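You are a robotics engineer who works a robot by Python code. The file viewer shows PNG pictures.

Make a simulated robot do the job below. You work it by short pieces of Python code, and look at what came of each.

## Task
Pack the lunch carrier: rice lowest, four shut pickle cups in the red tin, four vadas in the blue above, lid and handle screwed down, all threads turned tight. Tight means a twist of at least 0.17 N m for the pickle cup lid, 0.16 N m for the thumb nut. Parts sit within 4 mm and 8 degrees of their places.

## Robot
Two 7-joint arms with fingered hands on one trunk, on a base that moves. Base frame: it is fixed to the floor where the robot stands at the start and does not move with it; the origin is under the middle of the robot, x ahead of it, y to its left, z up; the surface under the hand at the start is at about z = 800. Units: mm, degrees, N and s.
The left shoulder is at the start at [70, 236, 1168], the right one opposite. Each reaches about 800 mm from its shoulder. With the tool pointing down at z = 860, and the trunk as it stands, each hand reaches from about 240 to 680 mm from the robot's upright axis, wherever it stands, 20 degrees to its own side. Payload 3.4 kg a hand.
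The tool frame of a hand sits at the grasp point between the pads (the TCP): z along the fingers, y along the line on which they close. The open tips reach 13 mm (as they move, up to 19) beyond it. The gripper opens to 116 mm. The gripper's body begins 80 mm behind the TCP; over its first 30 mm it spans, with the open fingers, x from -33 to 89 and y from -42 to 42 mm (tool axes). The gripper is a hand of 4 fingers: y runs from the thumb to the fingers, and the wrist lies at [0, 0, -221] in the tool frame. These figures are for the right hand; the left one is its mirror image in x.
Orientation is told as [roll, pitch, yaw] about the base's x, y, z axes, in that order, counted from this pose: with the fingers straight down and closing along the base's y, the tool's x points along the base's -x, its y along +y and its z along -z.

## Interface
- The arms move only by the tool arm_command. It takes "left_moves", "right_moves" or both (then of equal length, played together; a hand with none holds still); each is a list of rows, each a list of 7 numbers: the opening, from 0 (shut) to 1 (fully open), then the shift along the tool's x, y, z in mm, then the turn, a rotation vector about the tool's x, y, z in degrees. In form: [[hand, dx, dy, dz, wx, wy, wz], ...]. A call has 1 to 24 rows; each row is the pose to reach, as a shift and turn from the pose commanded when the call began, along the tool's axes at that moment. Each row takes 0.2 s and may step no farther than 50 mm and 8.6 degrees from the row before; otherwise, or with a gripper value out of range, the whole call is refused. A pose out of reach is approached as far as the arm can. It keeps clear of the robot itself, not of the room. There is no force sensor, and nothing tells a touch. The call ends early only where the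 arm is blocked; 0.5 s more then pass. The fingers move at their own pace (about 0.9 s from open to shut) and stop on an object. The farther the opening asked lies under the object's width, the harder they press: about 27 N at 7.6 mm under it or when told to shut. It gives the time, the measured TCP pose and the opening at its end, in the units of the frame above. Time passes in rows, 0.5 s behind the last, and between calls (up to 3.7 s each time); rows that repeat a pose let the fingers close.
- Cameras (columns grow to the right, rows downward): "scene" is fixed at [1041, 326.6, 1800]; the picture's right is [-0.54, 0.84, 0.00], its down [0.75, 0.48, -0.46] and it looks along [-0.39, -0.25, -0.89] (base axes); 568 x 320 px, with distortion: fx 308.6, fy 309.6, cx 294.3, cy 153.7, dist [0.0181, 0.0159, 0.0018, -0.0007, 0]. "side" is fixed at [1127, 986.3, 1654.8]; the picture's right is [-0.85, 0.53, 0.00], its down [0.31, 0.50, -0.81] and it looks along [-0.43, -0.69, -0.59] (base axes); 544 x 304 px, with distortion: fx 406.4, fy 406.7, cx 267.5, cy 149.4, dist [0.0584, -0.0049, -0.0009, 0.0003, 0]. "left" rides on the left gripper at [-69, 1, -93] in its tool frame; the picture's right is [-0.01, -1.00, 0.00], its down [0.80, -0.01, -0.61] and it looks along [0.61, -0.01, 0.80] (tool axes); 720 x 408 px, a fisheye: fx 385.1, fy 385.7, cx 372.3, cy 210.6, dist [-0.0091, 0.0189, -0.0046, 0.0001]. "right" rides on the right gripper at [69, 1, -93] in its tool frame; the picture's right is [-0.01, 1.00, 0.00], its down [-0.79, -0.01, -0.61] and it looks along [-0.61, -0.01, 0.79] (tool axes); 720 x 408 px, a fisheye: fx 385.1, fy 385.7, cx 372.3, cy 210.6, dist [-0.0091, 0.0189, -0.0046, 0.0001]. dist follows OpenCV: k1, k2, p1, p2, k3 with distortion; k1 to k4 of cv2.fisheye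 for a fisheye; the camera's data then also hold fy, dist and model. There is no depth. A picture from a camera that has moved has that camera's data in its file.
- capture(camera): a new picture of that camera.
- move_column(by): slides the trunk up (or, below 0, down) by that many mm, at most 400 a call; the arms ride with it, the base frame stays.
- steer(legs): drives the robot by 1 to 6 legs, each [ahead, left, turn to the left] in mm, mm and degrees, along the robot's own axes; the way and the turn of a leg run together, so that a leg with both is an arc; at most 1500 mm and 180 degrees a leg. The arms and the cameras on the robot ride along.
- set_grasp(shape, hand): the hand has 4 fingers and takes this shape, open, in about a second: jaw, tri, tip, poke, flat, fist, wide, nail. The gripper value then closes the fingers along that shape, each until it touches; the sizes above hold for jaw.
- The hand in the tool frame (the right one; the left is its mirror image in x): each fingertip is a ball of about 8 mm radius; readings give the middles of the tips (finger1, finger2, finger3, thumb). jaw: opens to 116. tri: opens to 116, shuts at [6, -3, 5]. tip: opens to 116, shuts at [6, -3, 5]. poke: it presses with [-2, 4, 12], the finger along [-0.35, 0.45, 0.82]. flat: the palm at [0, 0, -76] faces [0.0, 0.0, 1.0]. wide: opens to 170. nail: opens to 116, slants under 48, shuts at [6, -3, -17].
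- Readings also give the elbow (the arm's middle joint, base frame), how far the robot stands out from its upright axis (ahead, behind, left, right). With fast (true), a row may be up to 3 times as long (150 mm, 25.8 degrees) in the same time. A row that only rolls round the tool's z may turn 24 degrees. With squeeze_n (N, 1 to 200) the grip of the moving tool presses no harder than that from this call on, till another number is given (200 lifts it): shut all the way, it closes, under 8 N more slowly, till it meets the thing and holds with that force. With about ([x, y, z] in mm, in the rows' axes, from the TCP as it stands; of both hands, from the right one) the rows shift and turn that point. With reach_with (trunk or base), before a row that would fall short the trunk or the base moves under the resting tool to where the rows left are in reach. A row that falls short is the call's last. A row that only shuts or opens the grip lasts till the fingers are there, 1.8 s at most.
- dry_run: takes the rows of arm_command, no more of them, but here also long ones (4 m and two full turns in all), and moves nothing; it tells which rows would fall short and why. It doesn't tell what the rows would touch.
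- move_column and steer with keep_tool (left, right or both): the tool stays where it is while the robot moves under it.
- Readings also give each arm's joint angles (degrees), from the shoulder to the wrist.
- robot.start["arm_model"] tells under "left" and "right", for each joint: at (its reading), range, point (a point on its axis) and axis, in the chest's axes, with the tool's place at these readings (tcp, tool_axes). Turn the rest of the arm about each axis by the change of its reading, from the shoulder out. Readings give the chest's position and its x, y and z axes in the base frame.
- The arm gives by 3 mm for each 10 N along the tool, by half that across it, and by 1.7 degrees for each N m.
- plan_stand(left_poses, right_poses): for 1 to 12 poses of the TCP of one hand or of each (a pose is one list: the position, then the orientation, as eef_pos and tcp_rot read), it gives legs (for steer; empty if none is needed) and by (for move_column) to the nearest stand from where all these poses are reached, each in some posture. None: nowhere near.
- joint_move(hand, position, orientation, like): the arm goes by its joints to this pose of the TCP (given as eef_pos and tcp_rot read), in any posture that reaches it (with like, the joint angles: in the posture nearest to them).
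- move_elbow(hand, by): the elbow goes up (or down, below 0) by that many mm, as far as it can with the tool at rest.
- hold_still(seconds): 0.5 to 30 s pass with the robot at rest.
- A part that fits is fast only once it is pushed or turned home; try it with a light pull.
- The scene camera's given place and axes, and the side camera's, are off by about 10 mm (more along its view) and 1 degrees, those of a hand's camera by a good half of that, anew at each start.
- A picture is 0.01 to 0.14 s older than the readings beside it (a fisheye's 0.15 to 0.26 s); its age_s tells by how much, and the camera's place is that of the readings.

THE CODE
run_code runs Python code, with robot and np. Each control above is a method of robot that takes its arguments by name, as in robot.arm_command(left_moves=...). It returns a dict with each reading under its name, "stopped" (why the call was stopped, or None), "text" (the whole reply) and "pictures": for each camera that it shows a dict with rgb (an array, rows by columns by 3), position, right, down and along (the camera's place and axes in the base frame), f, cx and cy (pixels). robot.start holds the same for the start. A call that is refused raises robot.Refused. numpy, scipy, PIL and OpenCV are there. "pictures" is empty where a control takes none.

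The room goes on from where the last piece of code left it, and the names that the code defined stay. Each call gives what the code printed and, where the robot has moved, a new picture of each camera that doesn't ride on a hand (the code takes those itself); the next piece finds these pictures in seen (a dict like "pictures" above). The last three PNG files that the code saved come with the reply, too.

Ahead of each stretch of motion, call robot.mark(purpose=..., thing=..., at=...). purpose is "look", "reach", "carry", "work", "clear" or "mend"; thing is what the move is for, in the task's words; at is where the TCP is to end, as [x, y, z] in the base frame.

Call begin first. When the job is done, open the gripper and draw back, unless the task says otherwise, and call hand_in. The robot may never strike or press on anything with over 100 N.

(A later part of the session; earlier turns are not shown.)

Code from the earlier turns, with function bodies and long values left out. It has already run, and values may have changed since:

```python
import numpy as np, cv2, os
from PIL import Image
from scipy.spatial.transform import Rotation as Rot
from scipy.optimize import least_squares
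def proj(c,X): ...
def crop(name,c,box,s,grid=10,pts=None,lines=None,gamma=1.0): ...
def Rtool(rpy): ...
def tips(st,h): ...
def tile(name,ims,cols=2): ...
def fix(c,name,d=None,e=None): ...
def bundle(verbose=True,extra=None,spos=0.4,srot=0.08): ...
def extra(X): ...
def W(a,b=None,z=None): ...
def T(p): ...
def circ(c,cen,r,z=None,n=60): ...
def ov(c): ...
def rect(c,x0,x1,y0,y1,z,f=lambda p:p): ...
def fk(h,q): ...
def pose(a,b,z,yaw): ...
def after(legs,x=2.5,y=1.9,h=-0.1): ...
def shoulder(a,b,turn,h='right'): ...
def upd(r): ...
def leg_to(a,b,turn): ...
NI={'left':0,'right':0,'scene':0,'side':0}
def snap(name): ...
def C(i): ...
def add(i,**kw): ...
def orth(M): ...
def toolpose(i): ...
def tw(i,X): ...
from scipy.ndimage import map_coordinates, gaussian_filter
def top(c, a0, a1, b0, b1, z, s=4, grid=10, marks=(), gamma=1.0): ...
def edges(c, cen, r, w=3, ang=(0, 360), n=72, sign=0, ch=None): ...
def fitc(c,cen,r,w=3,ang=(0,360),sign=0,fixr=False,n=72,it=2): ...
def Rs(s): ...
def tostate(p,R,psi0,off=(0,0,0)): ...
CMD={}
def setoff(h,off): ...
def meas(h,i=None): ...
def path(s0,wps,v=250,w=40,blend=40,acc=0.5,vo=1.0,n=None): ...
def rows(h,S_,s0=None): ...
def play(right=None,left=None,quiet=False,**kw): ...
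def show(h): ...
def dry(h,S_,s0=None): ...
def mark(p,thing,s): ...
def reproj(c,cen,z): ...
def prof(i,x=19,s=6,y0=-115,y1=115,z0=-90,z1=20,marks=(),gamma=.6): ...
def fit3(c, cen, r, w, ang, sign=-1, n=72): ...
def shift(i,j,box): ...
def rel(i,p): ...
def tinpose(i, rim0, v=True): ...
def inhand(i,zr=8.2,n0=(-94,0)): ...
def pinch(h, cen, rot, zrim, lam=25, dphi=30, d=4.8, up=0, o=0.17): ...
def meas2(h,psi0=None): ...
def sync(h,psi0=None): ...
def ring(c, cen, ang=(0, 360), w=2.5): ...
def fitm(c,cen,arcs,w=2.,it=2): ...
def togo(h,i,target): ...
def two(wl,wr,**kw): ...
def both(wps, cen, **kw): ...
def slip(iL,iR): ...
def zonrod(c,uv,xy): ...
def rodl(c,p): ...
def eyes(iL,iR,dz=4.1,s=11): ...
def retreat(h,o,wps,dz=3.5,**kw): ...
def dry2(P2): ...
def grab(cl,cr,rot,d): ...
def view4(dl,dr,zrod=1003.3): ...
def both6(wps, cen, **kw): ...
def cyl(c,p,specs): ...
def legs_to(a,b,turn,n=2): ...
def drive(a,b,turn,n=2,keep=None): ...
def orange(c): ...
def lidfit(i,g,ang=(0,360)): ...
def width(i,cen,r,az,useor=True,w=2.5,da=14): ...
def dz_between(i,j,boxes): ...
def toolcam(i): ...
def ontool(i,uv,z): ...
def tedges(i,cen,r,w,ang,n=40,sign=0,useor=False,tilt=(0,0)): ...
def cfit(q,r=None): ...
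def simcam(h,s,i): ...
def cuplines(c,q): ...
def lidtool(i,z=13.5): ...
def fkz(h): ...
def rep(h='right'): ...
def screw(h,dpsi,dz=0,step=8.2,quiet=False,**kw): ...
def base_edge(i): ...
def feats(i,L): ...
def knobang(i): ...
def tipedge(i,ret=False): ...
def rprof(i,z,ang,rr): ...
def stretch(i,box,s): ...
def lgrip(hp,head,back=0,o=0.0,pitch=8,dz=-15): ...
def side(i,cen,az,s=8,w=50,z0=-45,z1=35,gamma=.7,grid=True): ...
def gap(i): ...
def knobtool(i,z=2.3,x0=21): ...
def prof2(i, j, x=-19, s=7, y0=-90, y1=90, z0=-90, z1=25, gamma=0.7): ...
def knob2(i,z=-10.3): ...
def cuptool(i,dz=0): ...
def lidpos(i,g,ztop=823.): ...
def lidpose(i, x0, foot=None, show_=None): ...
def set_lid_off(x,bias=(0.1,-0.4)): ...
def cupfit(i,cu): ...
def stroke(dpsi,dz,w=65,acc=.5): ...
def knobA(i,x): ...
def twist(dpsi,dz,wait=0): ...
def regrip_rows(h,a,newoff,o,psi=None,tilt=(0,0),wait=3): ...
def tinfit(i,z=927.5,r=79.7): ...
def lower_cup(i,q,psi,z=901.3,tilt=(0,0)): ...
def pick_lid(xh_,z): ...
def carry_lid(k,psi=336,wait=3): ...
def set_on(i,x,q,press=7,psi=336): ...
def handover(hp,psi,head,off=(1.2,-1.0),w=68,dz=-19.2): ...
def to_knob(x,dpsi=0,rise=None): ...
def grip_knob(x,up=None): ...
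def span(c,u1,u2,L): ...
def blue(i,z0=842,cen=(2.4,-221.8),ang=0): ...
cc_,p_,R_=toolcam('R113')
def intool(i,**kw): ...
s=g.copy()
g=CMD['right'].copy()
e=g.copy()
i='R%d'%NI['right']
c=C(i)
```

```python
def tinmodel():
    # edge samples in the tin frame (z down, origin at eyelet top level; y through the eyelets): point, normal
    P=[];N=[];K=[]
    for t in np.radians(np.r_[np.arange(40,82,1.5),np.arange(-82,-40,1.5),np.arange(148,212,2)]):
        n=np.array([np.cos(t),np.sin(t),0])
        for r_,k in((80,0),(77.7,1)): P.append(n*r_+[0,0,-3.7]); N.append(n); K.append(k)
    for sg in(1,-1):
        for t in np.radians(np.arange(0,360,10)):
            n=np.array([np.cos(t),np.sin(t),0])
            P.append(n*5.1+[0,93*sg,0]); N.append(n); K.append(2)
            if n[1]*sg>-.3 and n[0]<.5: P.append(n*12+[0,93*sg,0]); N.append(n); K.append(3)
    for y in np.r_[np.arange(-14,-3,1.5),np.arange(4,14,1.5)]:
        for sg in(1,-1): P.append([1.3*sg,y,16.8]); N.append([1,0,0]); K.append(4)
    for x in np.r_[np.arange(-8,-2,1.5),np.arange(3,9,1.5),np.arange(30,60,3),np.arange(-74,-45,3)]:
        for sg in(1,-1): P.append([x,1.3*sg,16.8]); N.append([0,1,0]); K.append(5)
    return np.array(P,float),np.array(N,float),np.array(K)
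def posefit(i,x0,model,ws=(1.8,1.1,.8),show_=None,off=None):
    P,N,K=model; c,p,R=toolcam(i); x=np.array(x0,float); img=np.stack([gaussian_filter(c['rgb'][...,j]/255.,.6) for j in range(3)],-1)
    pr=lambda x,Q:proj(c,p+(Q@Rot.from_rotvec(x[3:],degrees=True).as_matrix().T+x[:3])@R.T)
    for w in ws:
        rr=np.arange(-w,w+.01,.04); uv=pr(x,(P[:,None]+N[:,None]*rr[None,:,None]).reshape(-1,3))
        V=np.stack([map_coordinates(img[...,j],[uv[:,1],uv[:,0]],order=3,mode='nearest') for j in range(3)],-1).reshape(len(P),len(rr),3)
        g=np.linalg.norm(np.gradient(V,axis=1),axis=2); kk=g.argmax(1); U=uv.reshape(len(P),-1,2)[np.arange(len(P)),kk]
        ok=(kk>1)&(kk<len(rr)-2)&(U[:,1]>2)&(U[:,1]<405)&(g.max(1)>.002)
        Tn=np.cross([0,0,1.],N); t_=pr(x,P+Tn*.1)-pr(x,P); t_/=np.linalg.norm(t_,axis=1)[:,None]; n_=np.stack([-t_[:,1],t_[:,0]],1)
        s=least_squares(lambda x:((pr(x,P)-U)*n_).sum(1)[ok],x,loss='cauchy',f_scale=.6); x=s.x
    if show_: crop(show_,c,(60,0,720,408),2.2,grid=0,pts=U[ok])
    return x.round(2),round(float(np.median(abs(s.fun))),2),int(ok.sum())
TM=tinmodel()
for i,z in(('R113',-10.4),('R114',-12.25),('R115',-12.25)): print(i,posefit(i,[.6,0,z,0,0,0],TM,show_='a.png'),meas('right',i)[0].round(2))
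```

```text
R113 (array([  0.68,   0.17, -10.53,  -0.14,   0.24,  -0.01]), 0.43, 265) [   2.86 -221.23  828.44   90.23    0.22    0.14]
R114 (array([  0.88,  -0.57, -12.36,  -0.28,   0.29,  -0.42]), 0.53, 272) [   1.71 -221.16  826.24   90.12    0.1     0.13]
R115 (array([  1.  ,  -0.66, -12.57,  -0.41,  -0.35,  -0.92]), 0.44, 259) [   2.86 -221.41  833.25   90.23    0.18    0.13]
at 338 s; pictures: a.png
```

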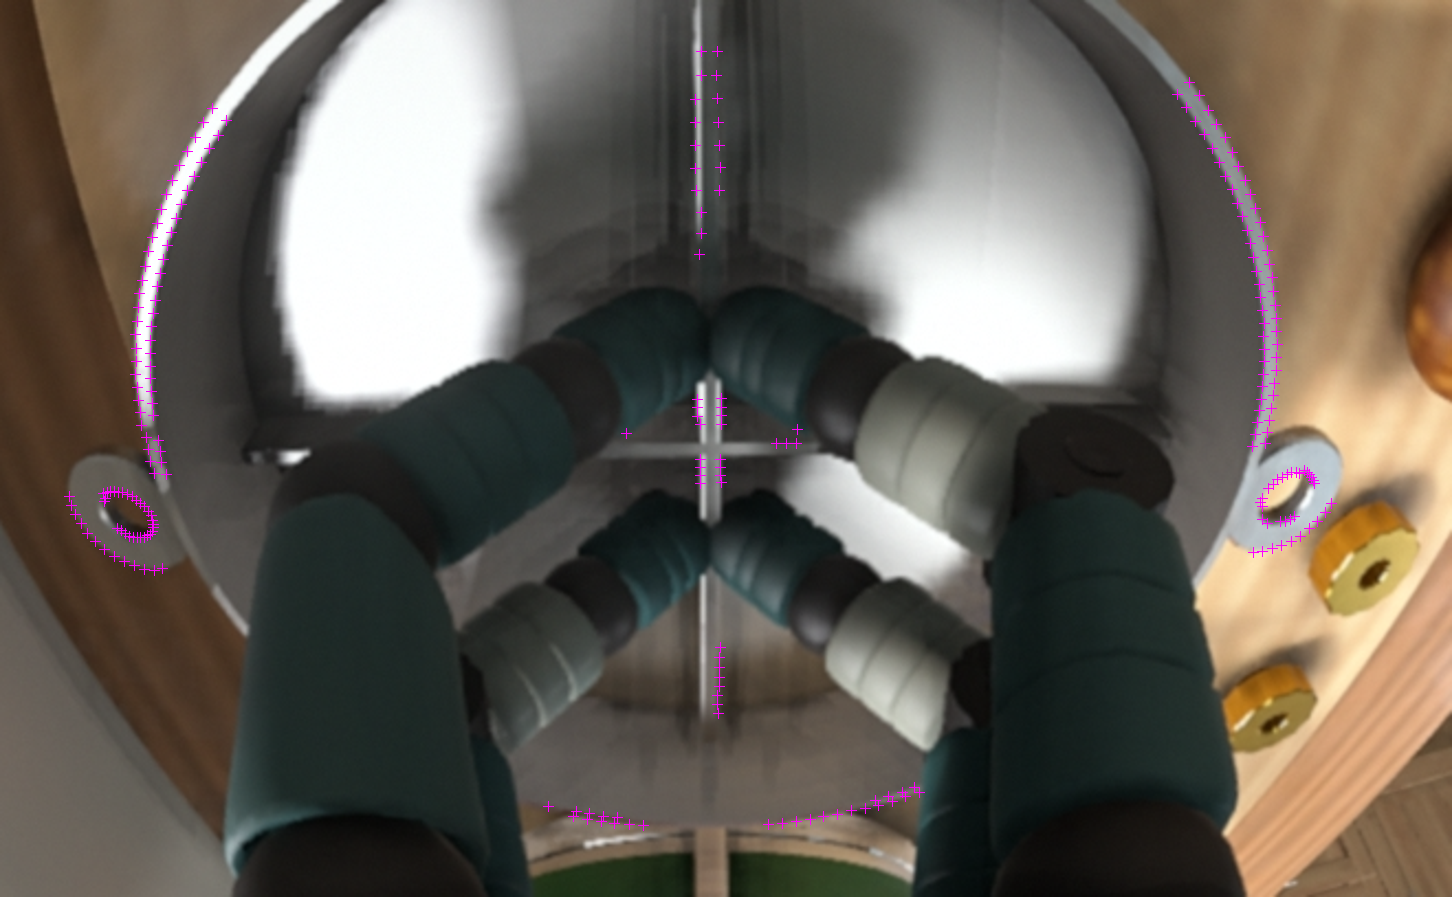

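```python
g=CMD['right'].copy()
S_=path(g,[[1.6,-220.4,1032,140,0.2,0.1],[0.5,1.0,1032,179.6,0.2,0.1],[0.5,1.0,999,179.6]],v=170,w=38,blend=[45,14],acc=.7)
print(S_[:,:4].round(1))
mark('carry','blue tin',[0,0.8,945])
if dry2(dict(right=S_)):
    play(right=S_); rep(); i='R%d'%NI['right']; c=C(i); x=posefit(i,[1,-.6,-12.5,-.4,-.3,-.9],TM,show_='a.png'); print(x)
    m=meas('right',i)[0]; ze=m[2]+5-x[0][2]
    tile('b.png',[top(c,-25,25,68,118,ze,12,5),top(c,-25,25,-118,-68,ze,12,5)])
```

```text
[[   1.6 -220.4  838.    91.4]
 [   1.6 -220.4  849.8   94.4]
 [   1.6 -220.4  869.4   99.3]
 [   1.6 -220.4  896.5  106.1]
 [   1.6 -220.4  925.3  113.3]
 [   1.6 -220.4  954.2  120.5]
 [   1.6 -220.4  983.1  127.8]
 [   1.6 -216.6 1009.3  135. ]
 [   1.5 -200.7 1026.8  142.2]
 [   1.4 -170.5 1032.   148.9]
 [   1.2 -138.2 1032.   154.7]
 [   1.  -105.9 1032.   160.5]
 [   0.9  -73.5 1032.   166.3]
 [   0.7  -41.2 1032.   172.1]
 [   0.6  -10.9 1031.9  177.5]
 [   0.5    1.  1016.6  179.6]
 [   0.5    1.  1003.4  179.6]
 [   0.5    1.   999.   179.6]]
dry every row is in reach
right R116 t 342.7 meas [  0.04   0.55 999.73 179.36   0.37   0.06] err [-0.46 -0.45  0.73 -0.24  0.17 -0.04] w 9.0 
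  q [76.1, 60.5, -61.5, 91.7, -96.7, 105.9, -31.0] elbow [-185. -235. 1144.] chest z 1169.6 
  tips [[19.2, 6.0, 2.9], [-18.8, 7.6, 2.0], [-19.0, -6.9, 1.3], [19.5, -8.4, 2.1]]
  cmd [  0.5   1.  999.  179.6   0.2   0.1   0. ] read [ -0.66   0.12 999.5  179.4    0.3    0.1 ] fk [  -3.2   -0.5 1001.6] [200.0, -140.0]
(array([  1.09,  -0.87, -12.54,  -0.56,  -0.59,  -1.21]), 0.56, 296)
at 343 s; pictures: scene, side, a.png, b.png
```

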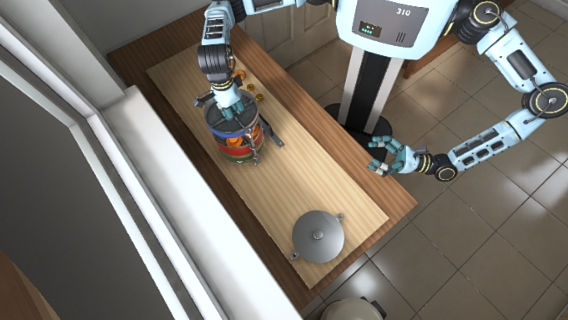

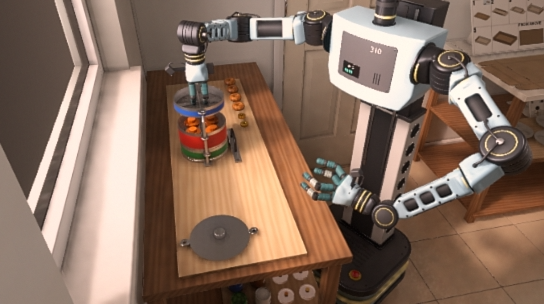

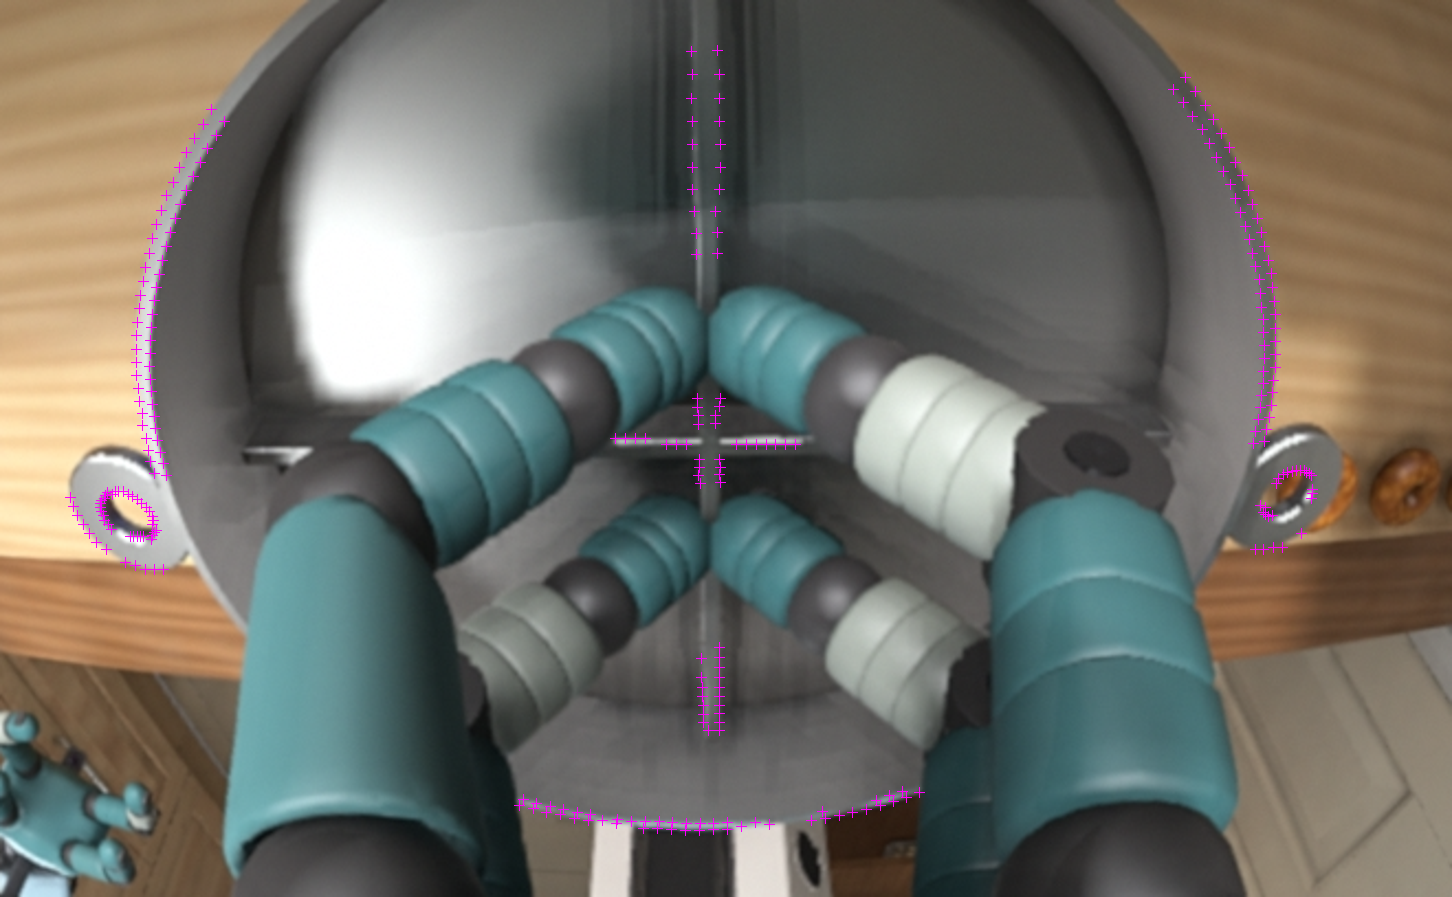

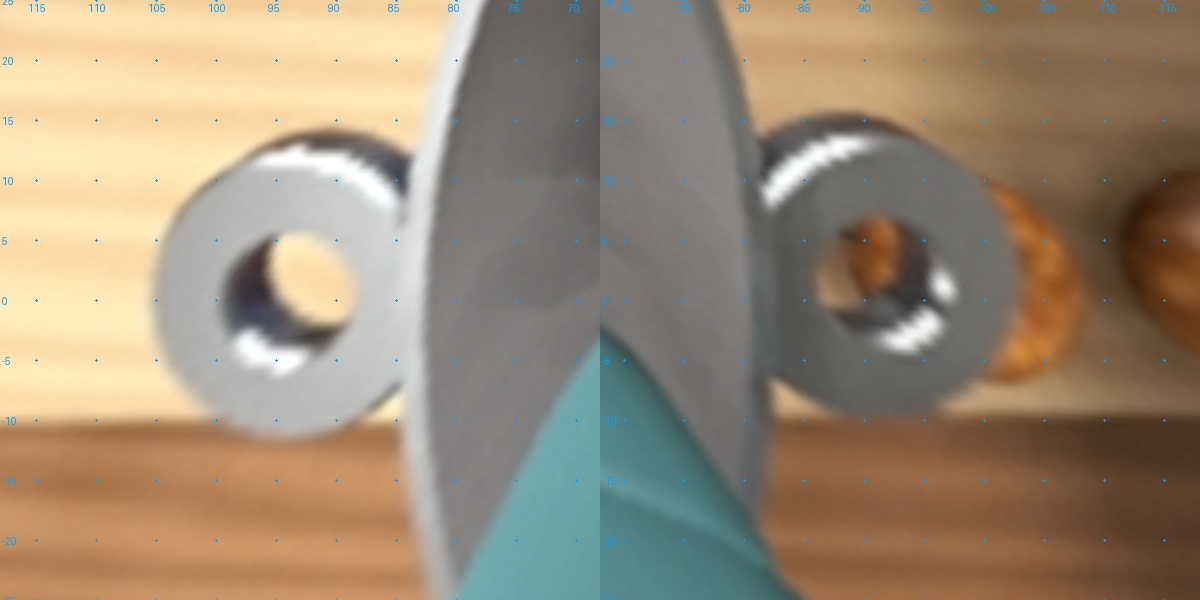

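```python
j=snap('left'); cl=C(j); Image.fromarray(cl['rgb']).resize((1440,816)).save('a.png'); print(j,T(cl['position']))
print(proj(cl,W(np.array([[0,93,1003.3],[1,-92.5,1003.3]]))))
ims=[]
for i in('R109','R111'):
    for b in(93,-92.5): ims.append(top(C(i),-20,20,b-20,b+20,1003.3,12,5,marks=[(0 if b>0 else 1,b,3.5)]))
tile('b.png',ims)
```

```text
L60 [-344.6   421.41  991.35]
[[336.71   2.42]
 [424.51   4.95]]
at 343 s; pictures: a.png, b.png
```

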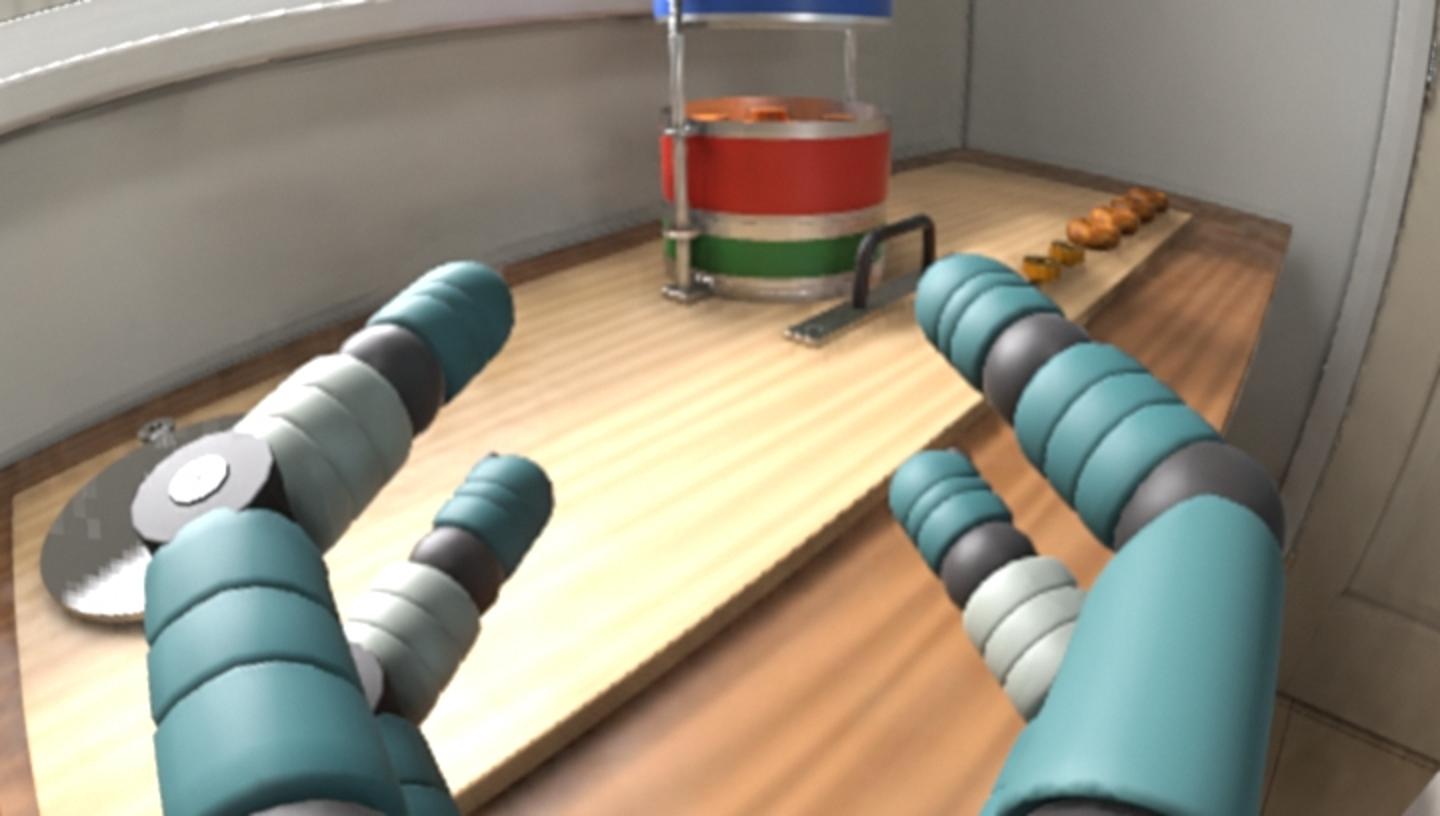

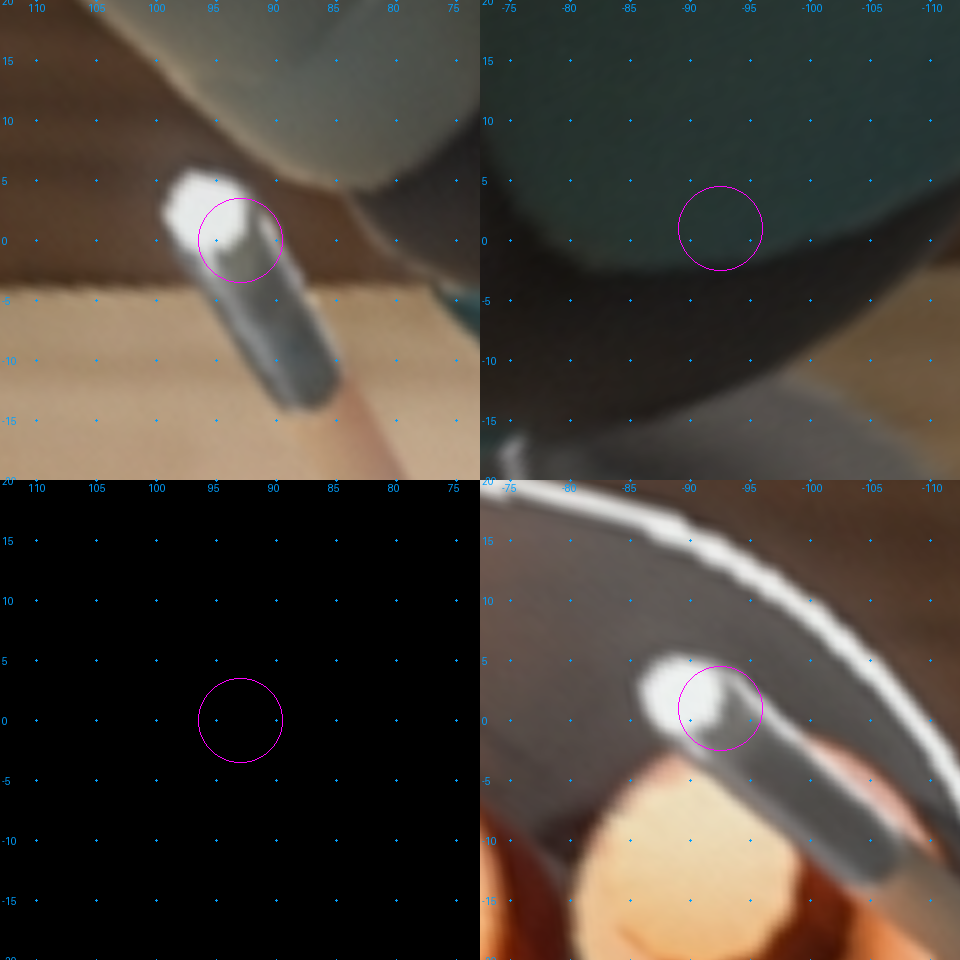

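```python
def sil(c,z,cen=(0,.8),r=80):
    # lateral offsets (mm) of the left and right silhouettes of an upright cylinder at height z
    o=T(c['position'])[:2]; d=np.array(cen)-o; L=np.linalg.norm(d); d/=L; n=np.array([-d[1],d[0]]); out=[]
    for sg in(1,-1):
        al=np.arcsin(r/L); rad=sg*n*np.cos(al)-d*np.sin(al); rr=np.arange(r-6,r+6,.05); res=[]
        for zz in z:
            Pn=np.c_[np.array(cen)+rr[:,None]*rad,np.full(len(rr),zz)]; uv=proj(c,W(Pn))
            V=np.stack([map_coordinates(gaussian_filter(c['rgb'][...,k]/255.,.6),[uv[:,1],uv[:,0]],order=3,mode='nearest') for k in range(3)],-1)
            res.append(rr[np.linalg.norm(np.gradient(V,axis=0),axis=1).argmax()]-r)
        out.append(np.median(res))
    return n.round(2),np.round(out,2),round((out[0]-out[1])/2,2)
for nm,c2 in(('left',cl),('side',C(snap('side')))):
    print(nm,'blue',sil(c2,np.arange(996,1005)),'red',sil(c2,np.arange(885,912,2)),'green',sil(c2,np.arange(830,848,2)))
crop('a.png',cl,(310,0,470,100),9,grid=10)
c2=C('D%d'%NI['side']); crop('b.png',c2,(160,70,250,170),11,grid=10)
```

```text
left blue (array([0.77, 0.63]), array([ 0.45, -1.1 ]), np.float64(0.77)) red (array([0.77, 0.63]), array([-1.38,  1.15]), np.float64(-1.26)) green (array([0.77, 0.63]), array([-0.8, -2.9]), np.float64(1.05))
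side blue (array([ 1.  , -0.04]), array([ 2.55, -1.1 ]), np.float64(1.82)) red (array([ 1.  , -0.04]), array([ 0.1, -0.6]), np.float64(0.35)) green (array([ 1.  , -0.04]), array([-0.2,  5.8]), np.float64(-3.0))
at 343 s; pictures: a.png, b.png
```

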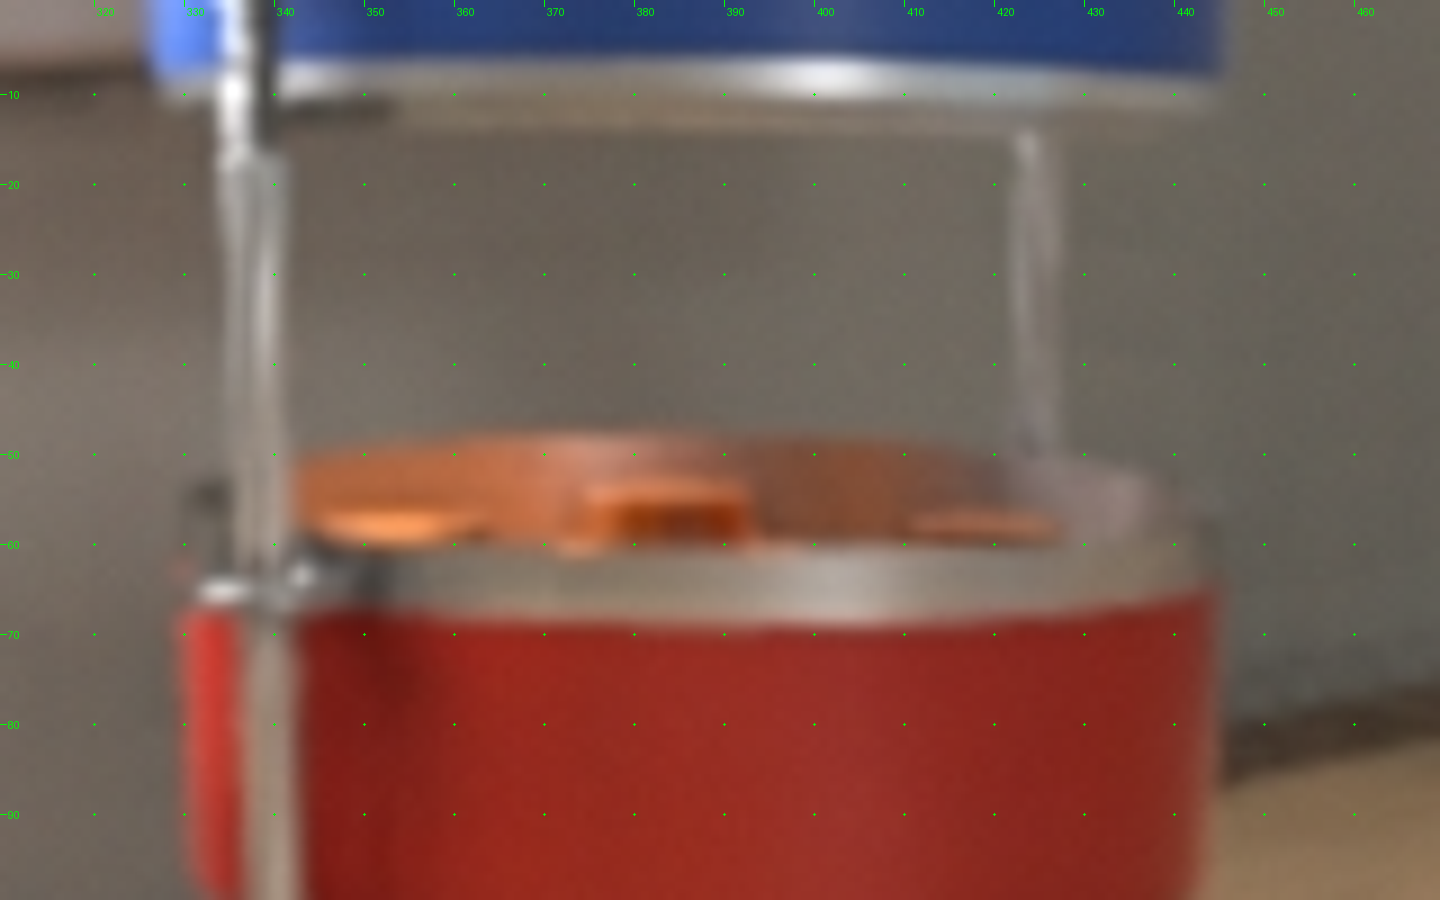

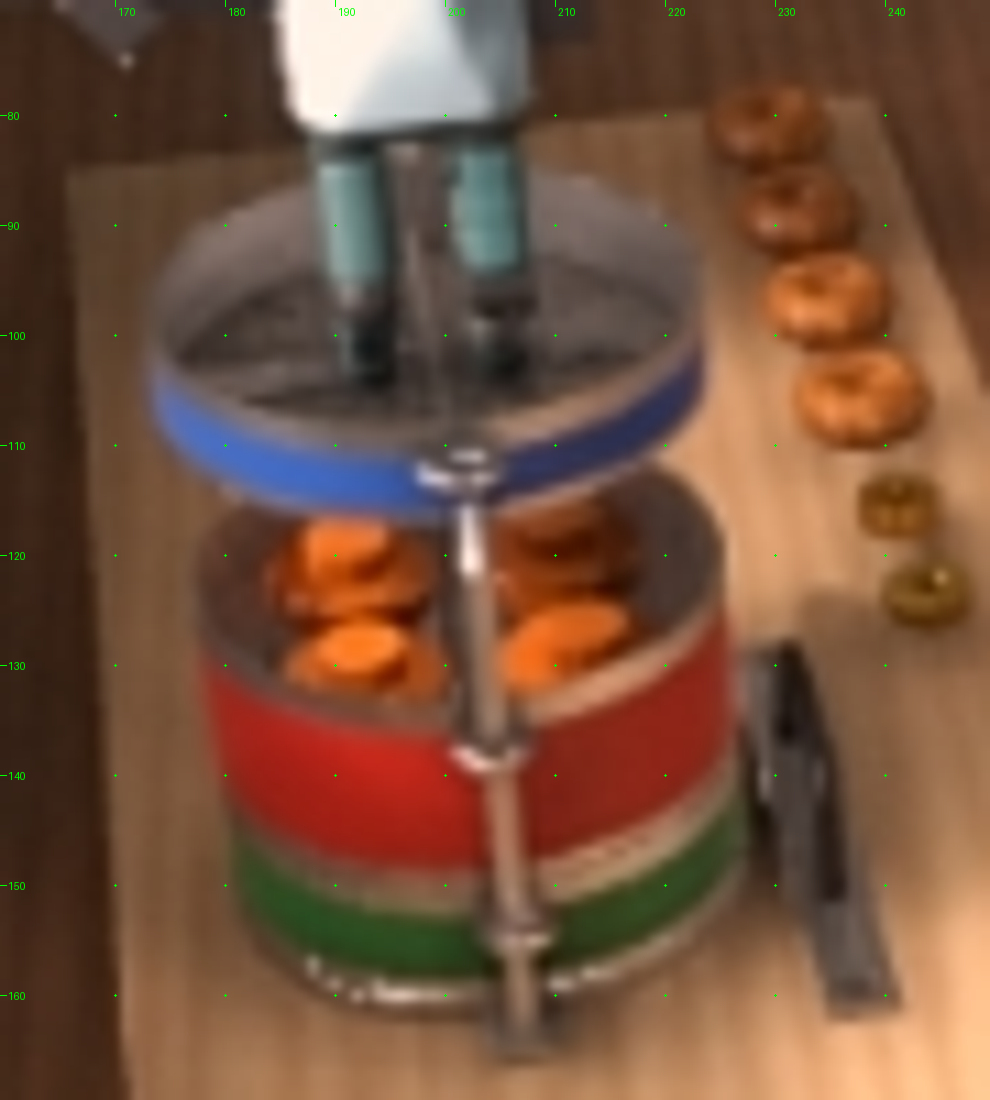

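```python
g=CMD['right'].copy(); e=g.copy(); e[0]-=1.1; e[1]-=.4; e[3]-=.3; e[2]-=12
m_=e.copy(); m_[2]=g[2]-6
play(right=path(g,[m_,e],v=25,blend=2,acc=.3)); rep(); i='R%d'%NI['right']; c=C(i); x=posefit(i,[1,-.8,-12.5,-.5,-.5,-1.2],TM); print(x)
m=meas('right',i)[0]; ze=m[2]+5-x[0][2]; print(ze)
tile('b.png',[top(c,-25,25,68,118,ze,12,5),top(c,-25,25,-118,-68,ze,12,5)])
j=snap('left'); crop('a.png',C(j),(310,0,470,100),9,grid=10)
c2=C(snap('side')); crop('c.png',c2,(160,70,250,170),11,grid=10)
```

```text
right R117 t 343.7 meas [  0.1    0.83 988.01 179.39   0.43   0.09] err [ 0.7   0.23  1.01  0.09  0.23 -0.01] w 9.0 
  q [74.6, 61.1, -61.9, 92.4, -97.1, 104.2, -30.9] elbow [-183. -241. 1141.] chest z 1169.6 
  tips [[19.2, 6.0, 2.9], [-18.8, 7.6, 2.0], [-19.0, -6.9, 1.3], [19.5, -8.4, 2.1]]
  cmd [ -0.6   0.6 987.  179.3   0.2   0.1   0. ] read [ -1.46  -1.21 986.9  179.2    0.3    0.2 ] fk [ -3.9  -1.2 989. ] [200.0, -140.0]
(array([  0.64,  -0.69, -12.79,  -0.2 ,  -0.22,  -1.32]), 0.41, 292)
1005.7988821146713
at 344 s; pictures: scene, side, b.png, a.png, c.png
```

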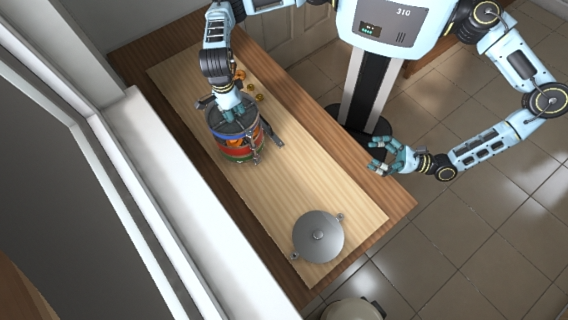

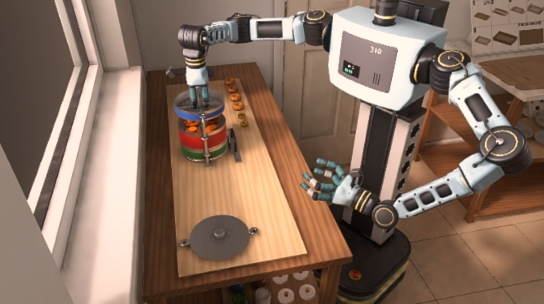

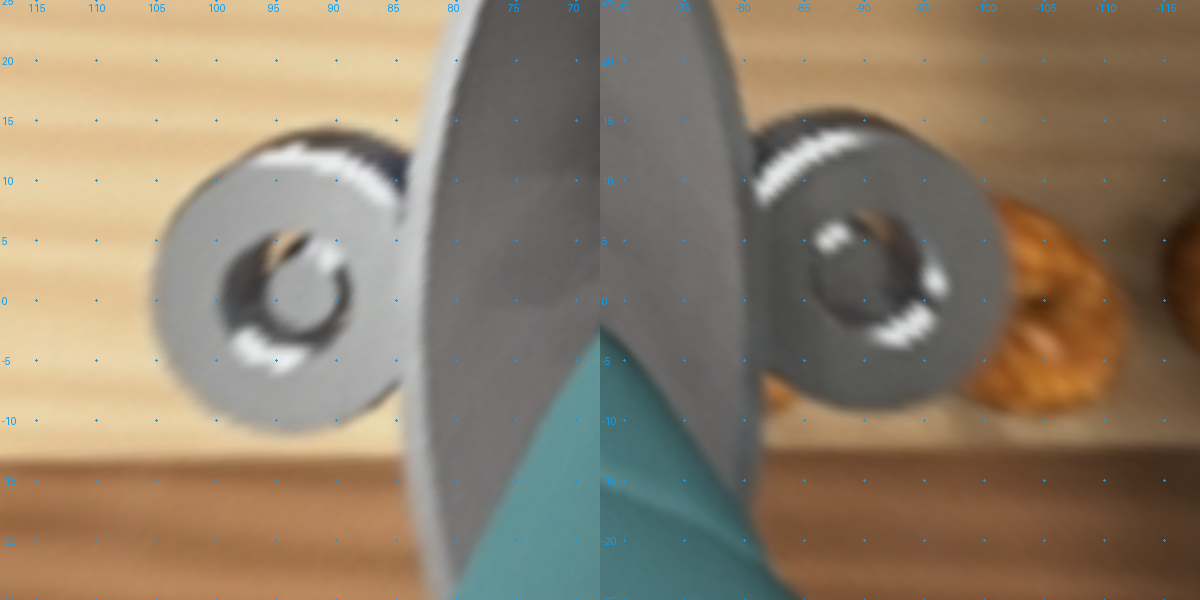

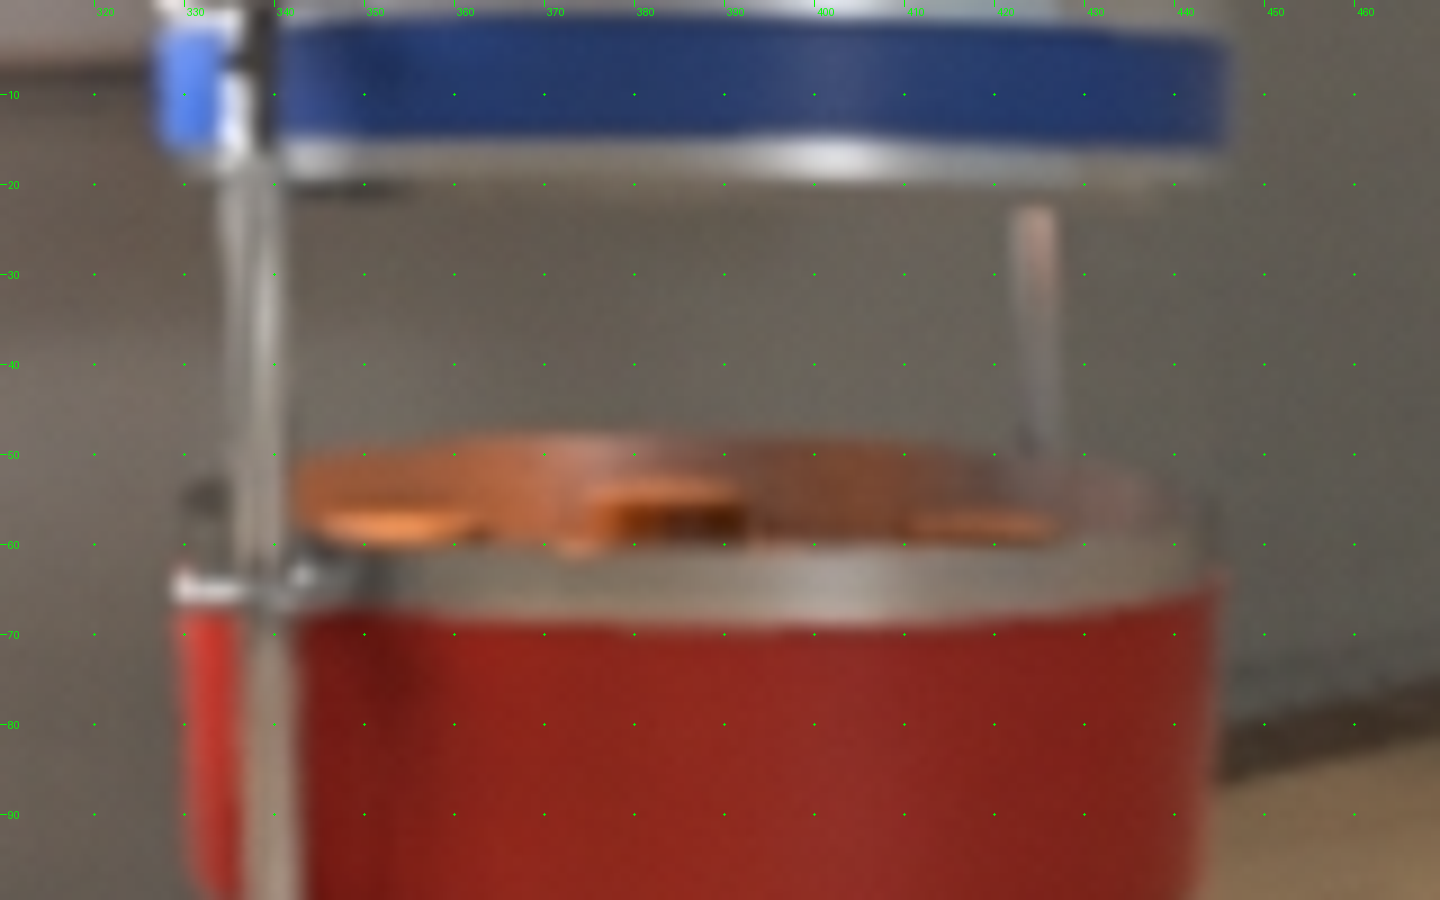

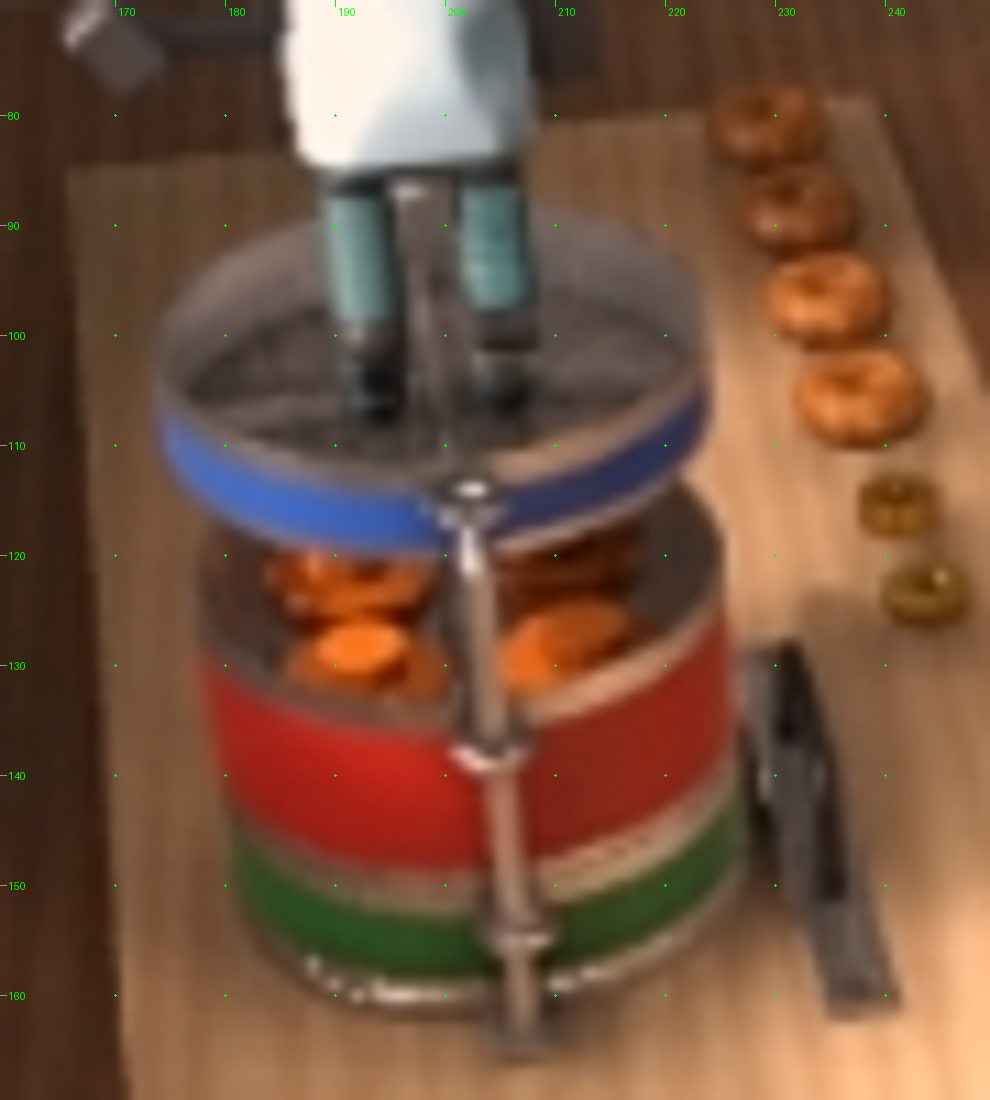

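```python
cl=C(j); o=T(cl['position']); d=np.array([0,.8])-o[:2]; d/=np.linalg.norm(d); fr=np.array([0,.8])-80*d
zs=np.arange(900,1015,.1); uv=proj(cl,W(np.c_[np.tile(fr,(len(zs),1)),zs])); 
for v in(1.5,15.3,19.3,22.3,60,69): print(v,zs[abs(uv[:,1]-v).argmin()].round(1),uv[0,0].round())
print(sil(cl,np.arange(985,996)),sil(cl,np.arange(885,912,2)))
g=CMD['right'].copy(); e=g.copy(); e[0]-=.3; e[1]-=.2; e[2]-=50.5
play(right=path(g,[e],v=55,acc=.6)); rep(); i='R%d'%NI['right']; c=C(i); x=posefit(i,[.8,-.7,-12.7,-.3,-.3,-1.2],TM,show_='b.png'); print(x)
m=meas('right',i)[0]; ze=m[2]+5-x[0][2]; print(ze)
j=snap('left'); crop('a.png',C(j),(310,0,470,160),7,grid=10)
```

```text
1.5 1003.3 386.0
15.3 986.7 386.0
19.3 981.9 386.0
22.3 978.3 386.0
60 932.6 386.0
69 921.5 386.0
(array([0.77, 0.63]), array([-0.45, -0.65]), np.float64(0.1)) (array([0.77, 0.63]), array([-1.18,  1.  ]), np.float64(-1.09))
right R118 t 345.6 meas [ -0.97   0.79 938.64 179.35   0.36   0.14] err [-0.07  0.39  2.14  0.05  0.16  0.04] w 9.0 
  q [69.2, 62.0, -63.8, 93.2, -99.3, 97.6, -31.2] elbow [-190. -241. 1129.] chest z 1169.7 
  tips [[19.2, 6.0, 2.9], [-18.8, 7.6, 2.0], [-19.0, -6.9, 1.3], [19.5, -8.4, 2.1]]
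  cmd [ -0.9   0.4 936.5 179.3   0.2   0.1   0. ] read [ -3.55  -0.65 938.3  179.5    0.3    0.2 ] fk [ -5.   -2.1 940.1] [200.0, -140.0]
(array([  1.02,  -0.78, -12.72,  -0.44,  -0.64,  -1.22]), 0.49, 269)
956.3615240081496
at 346 s; pictures: scene, side, b.png, a.png
```

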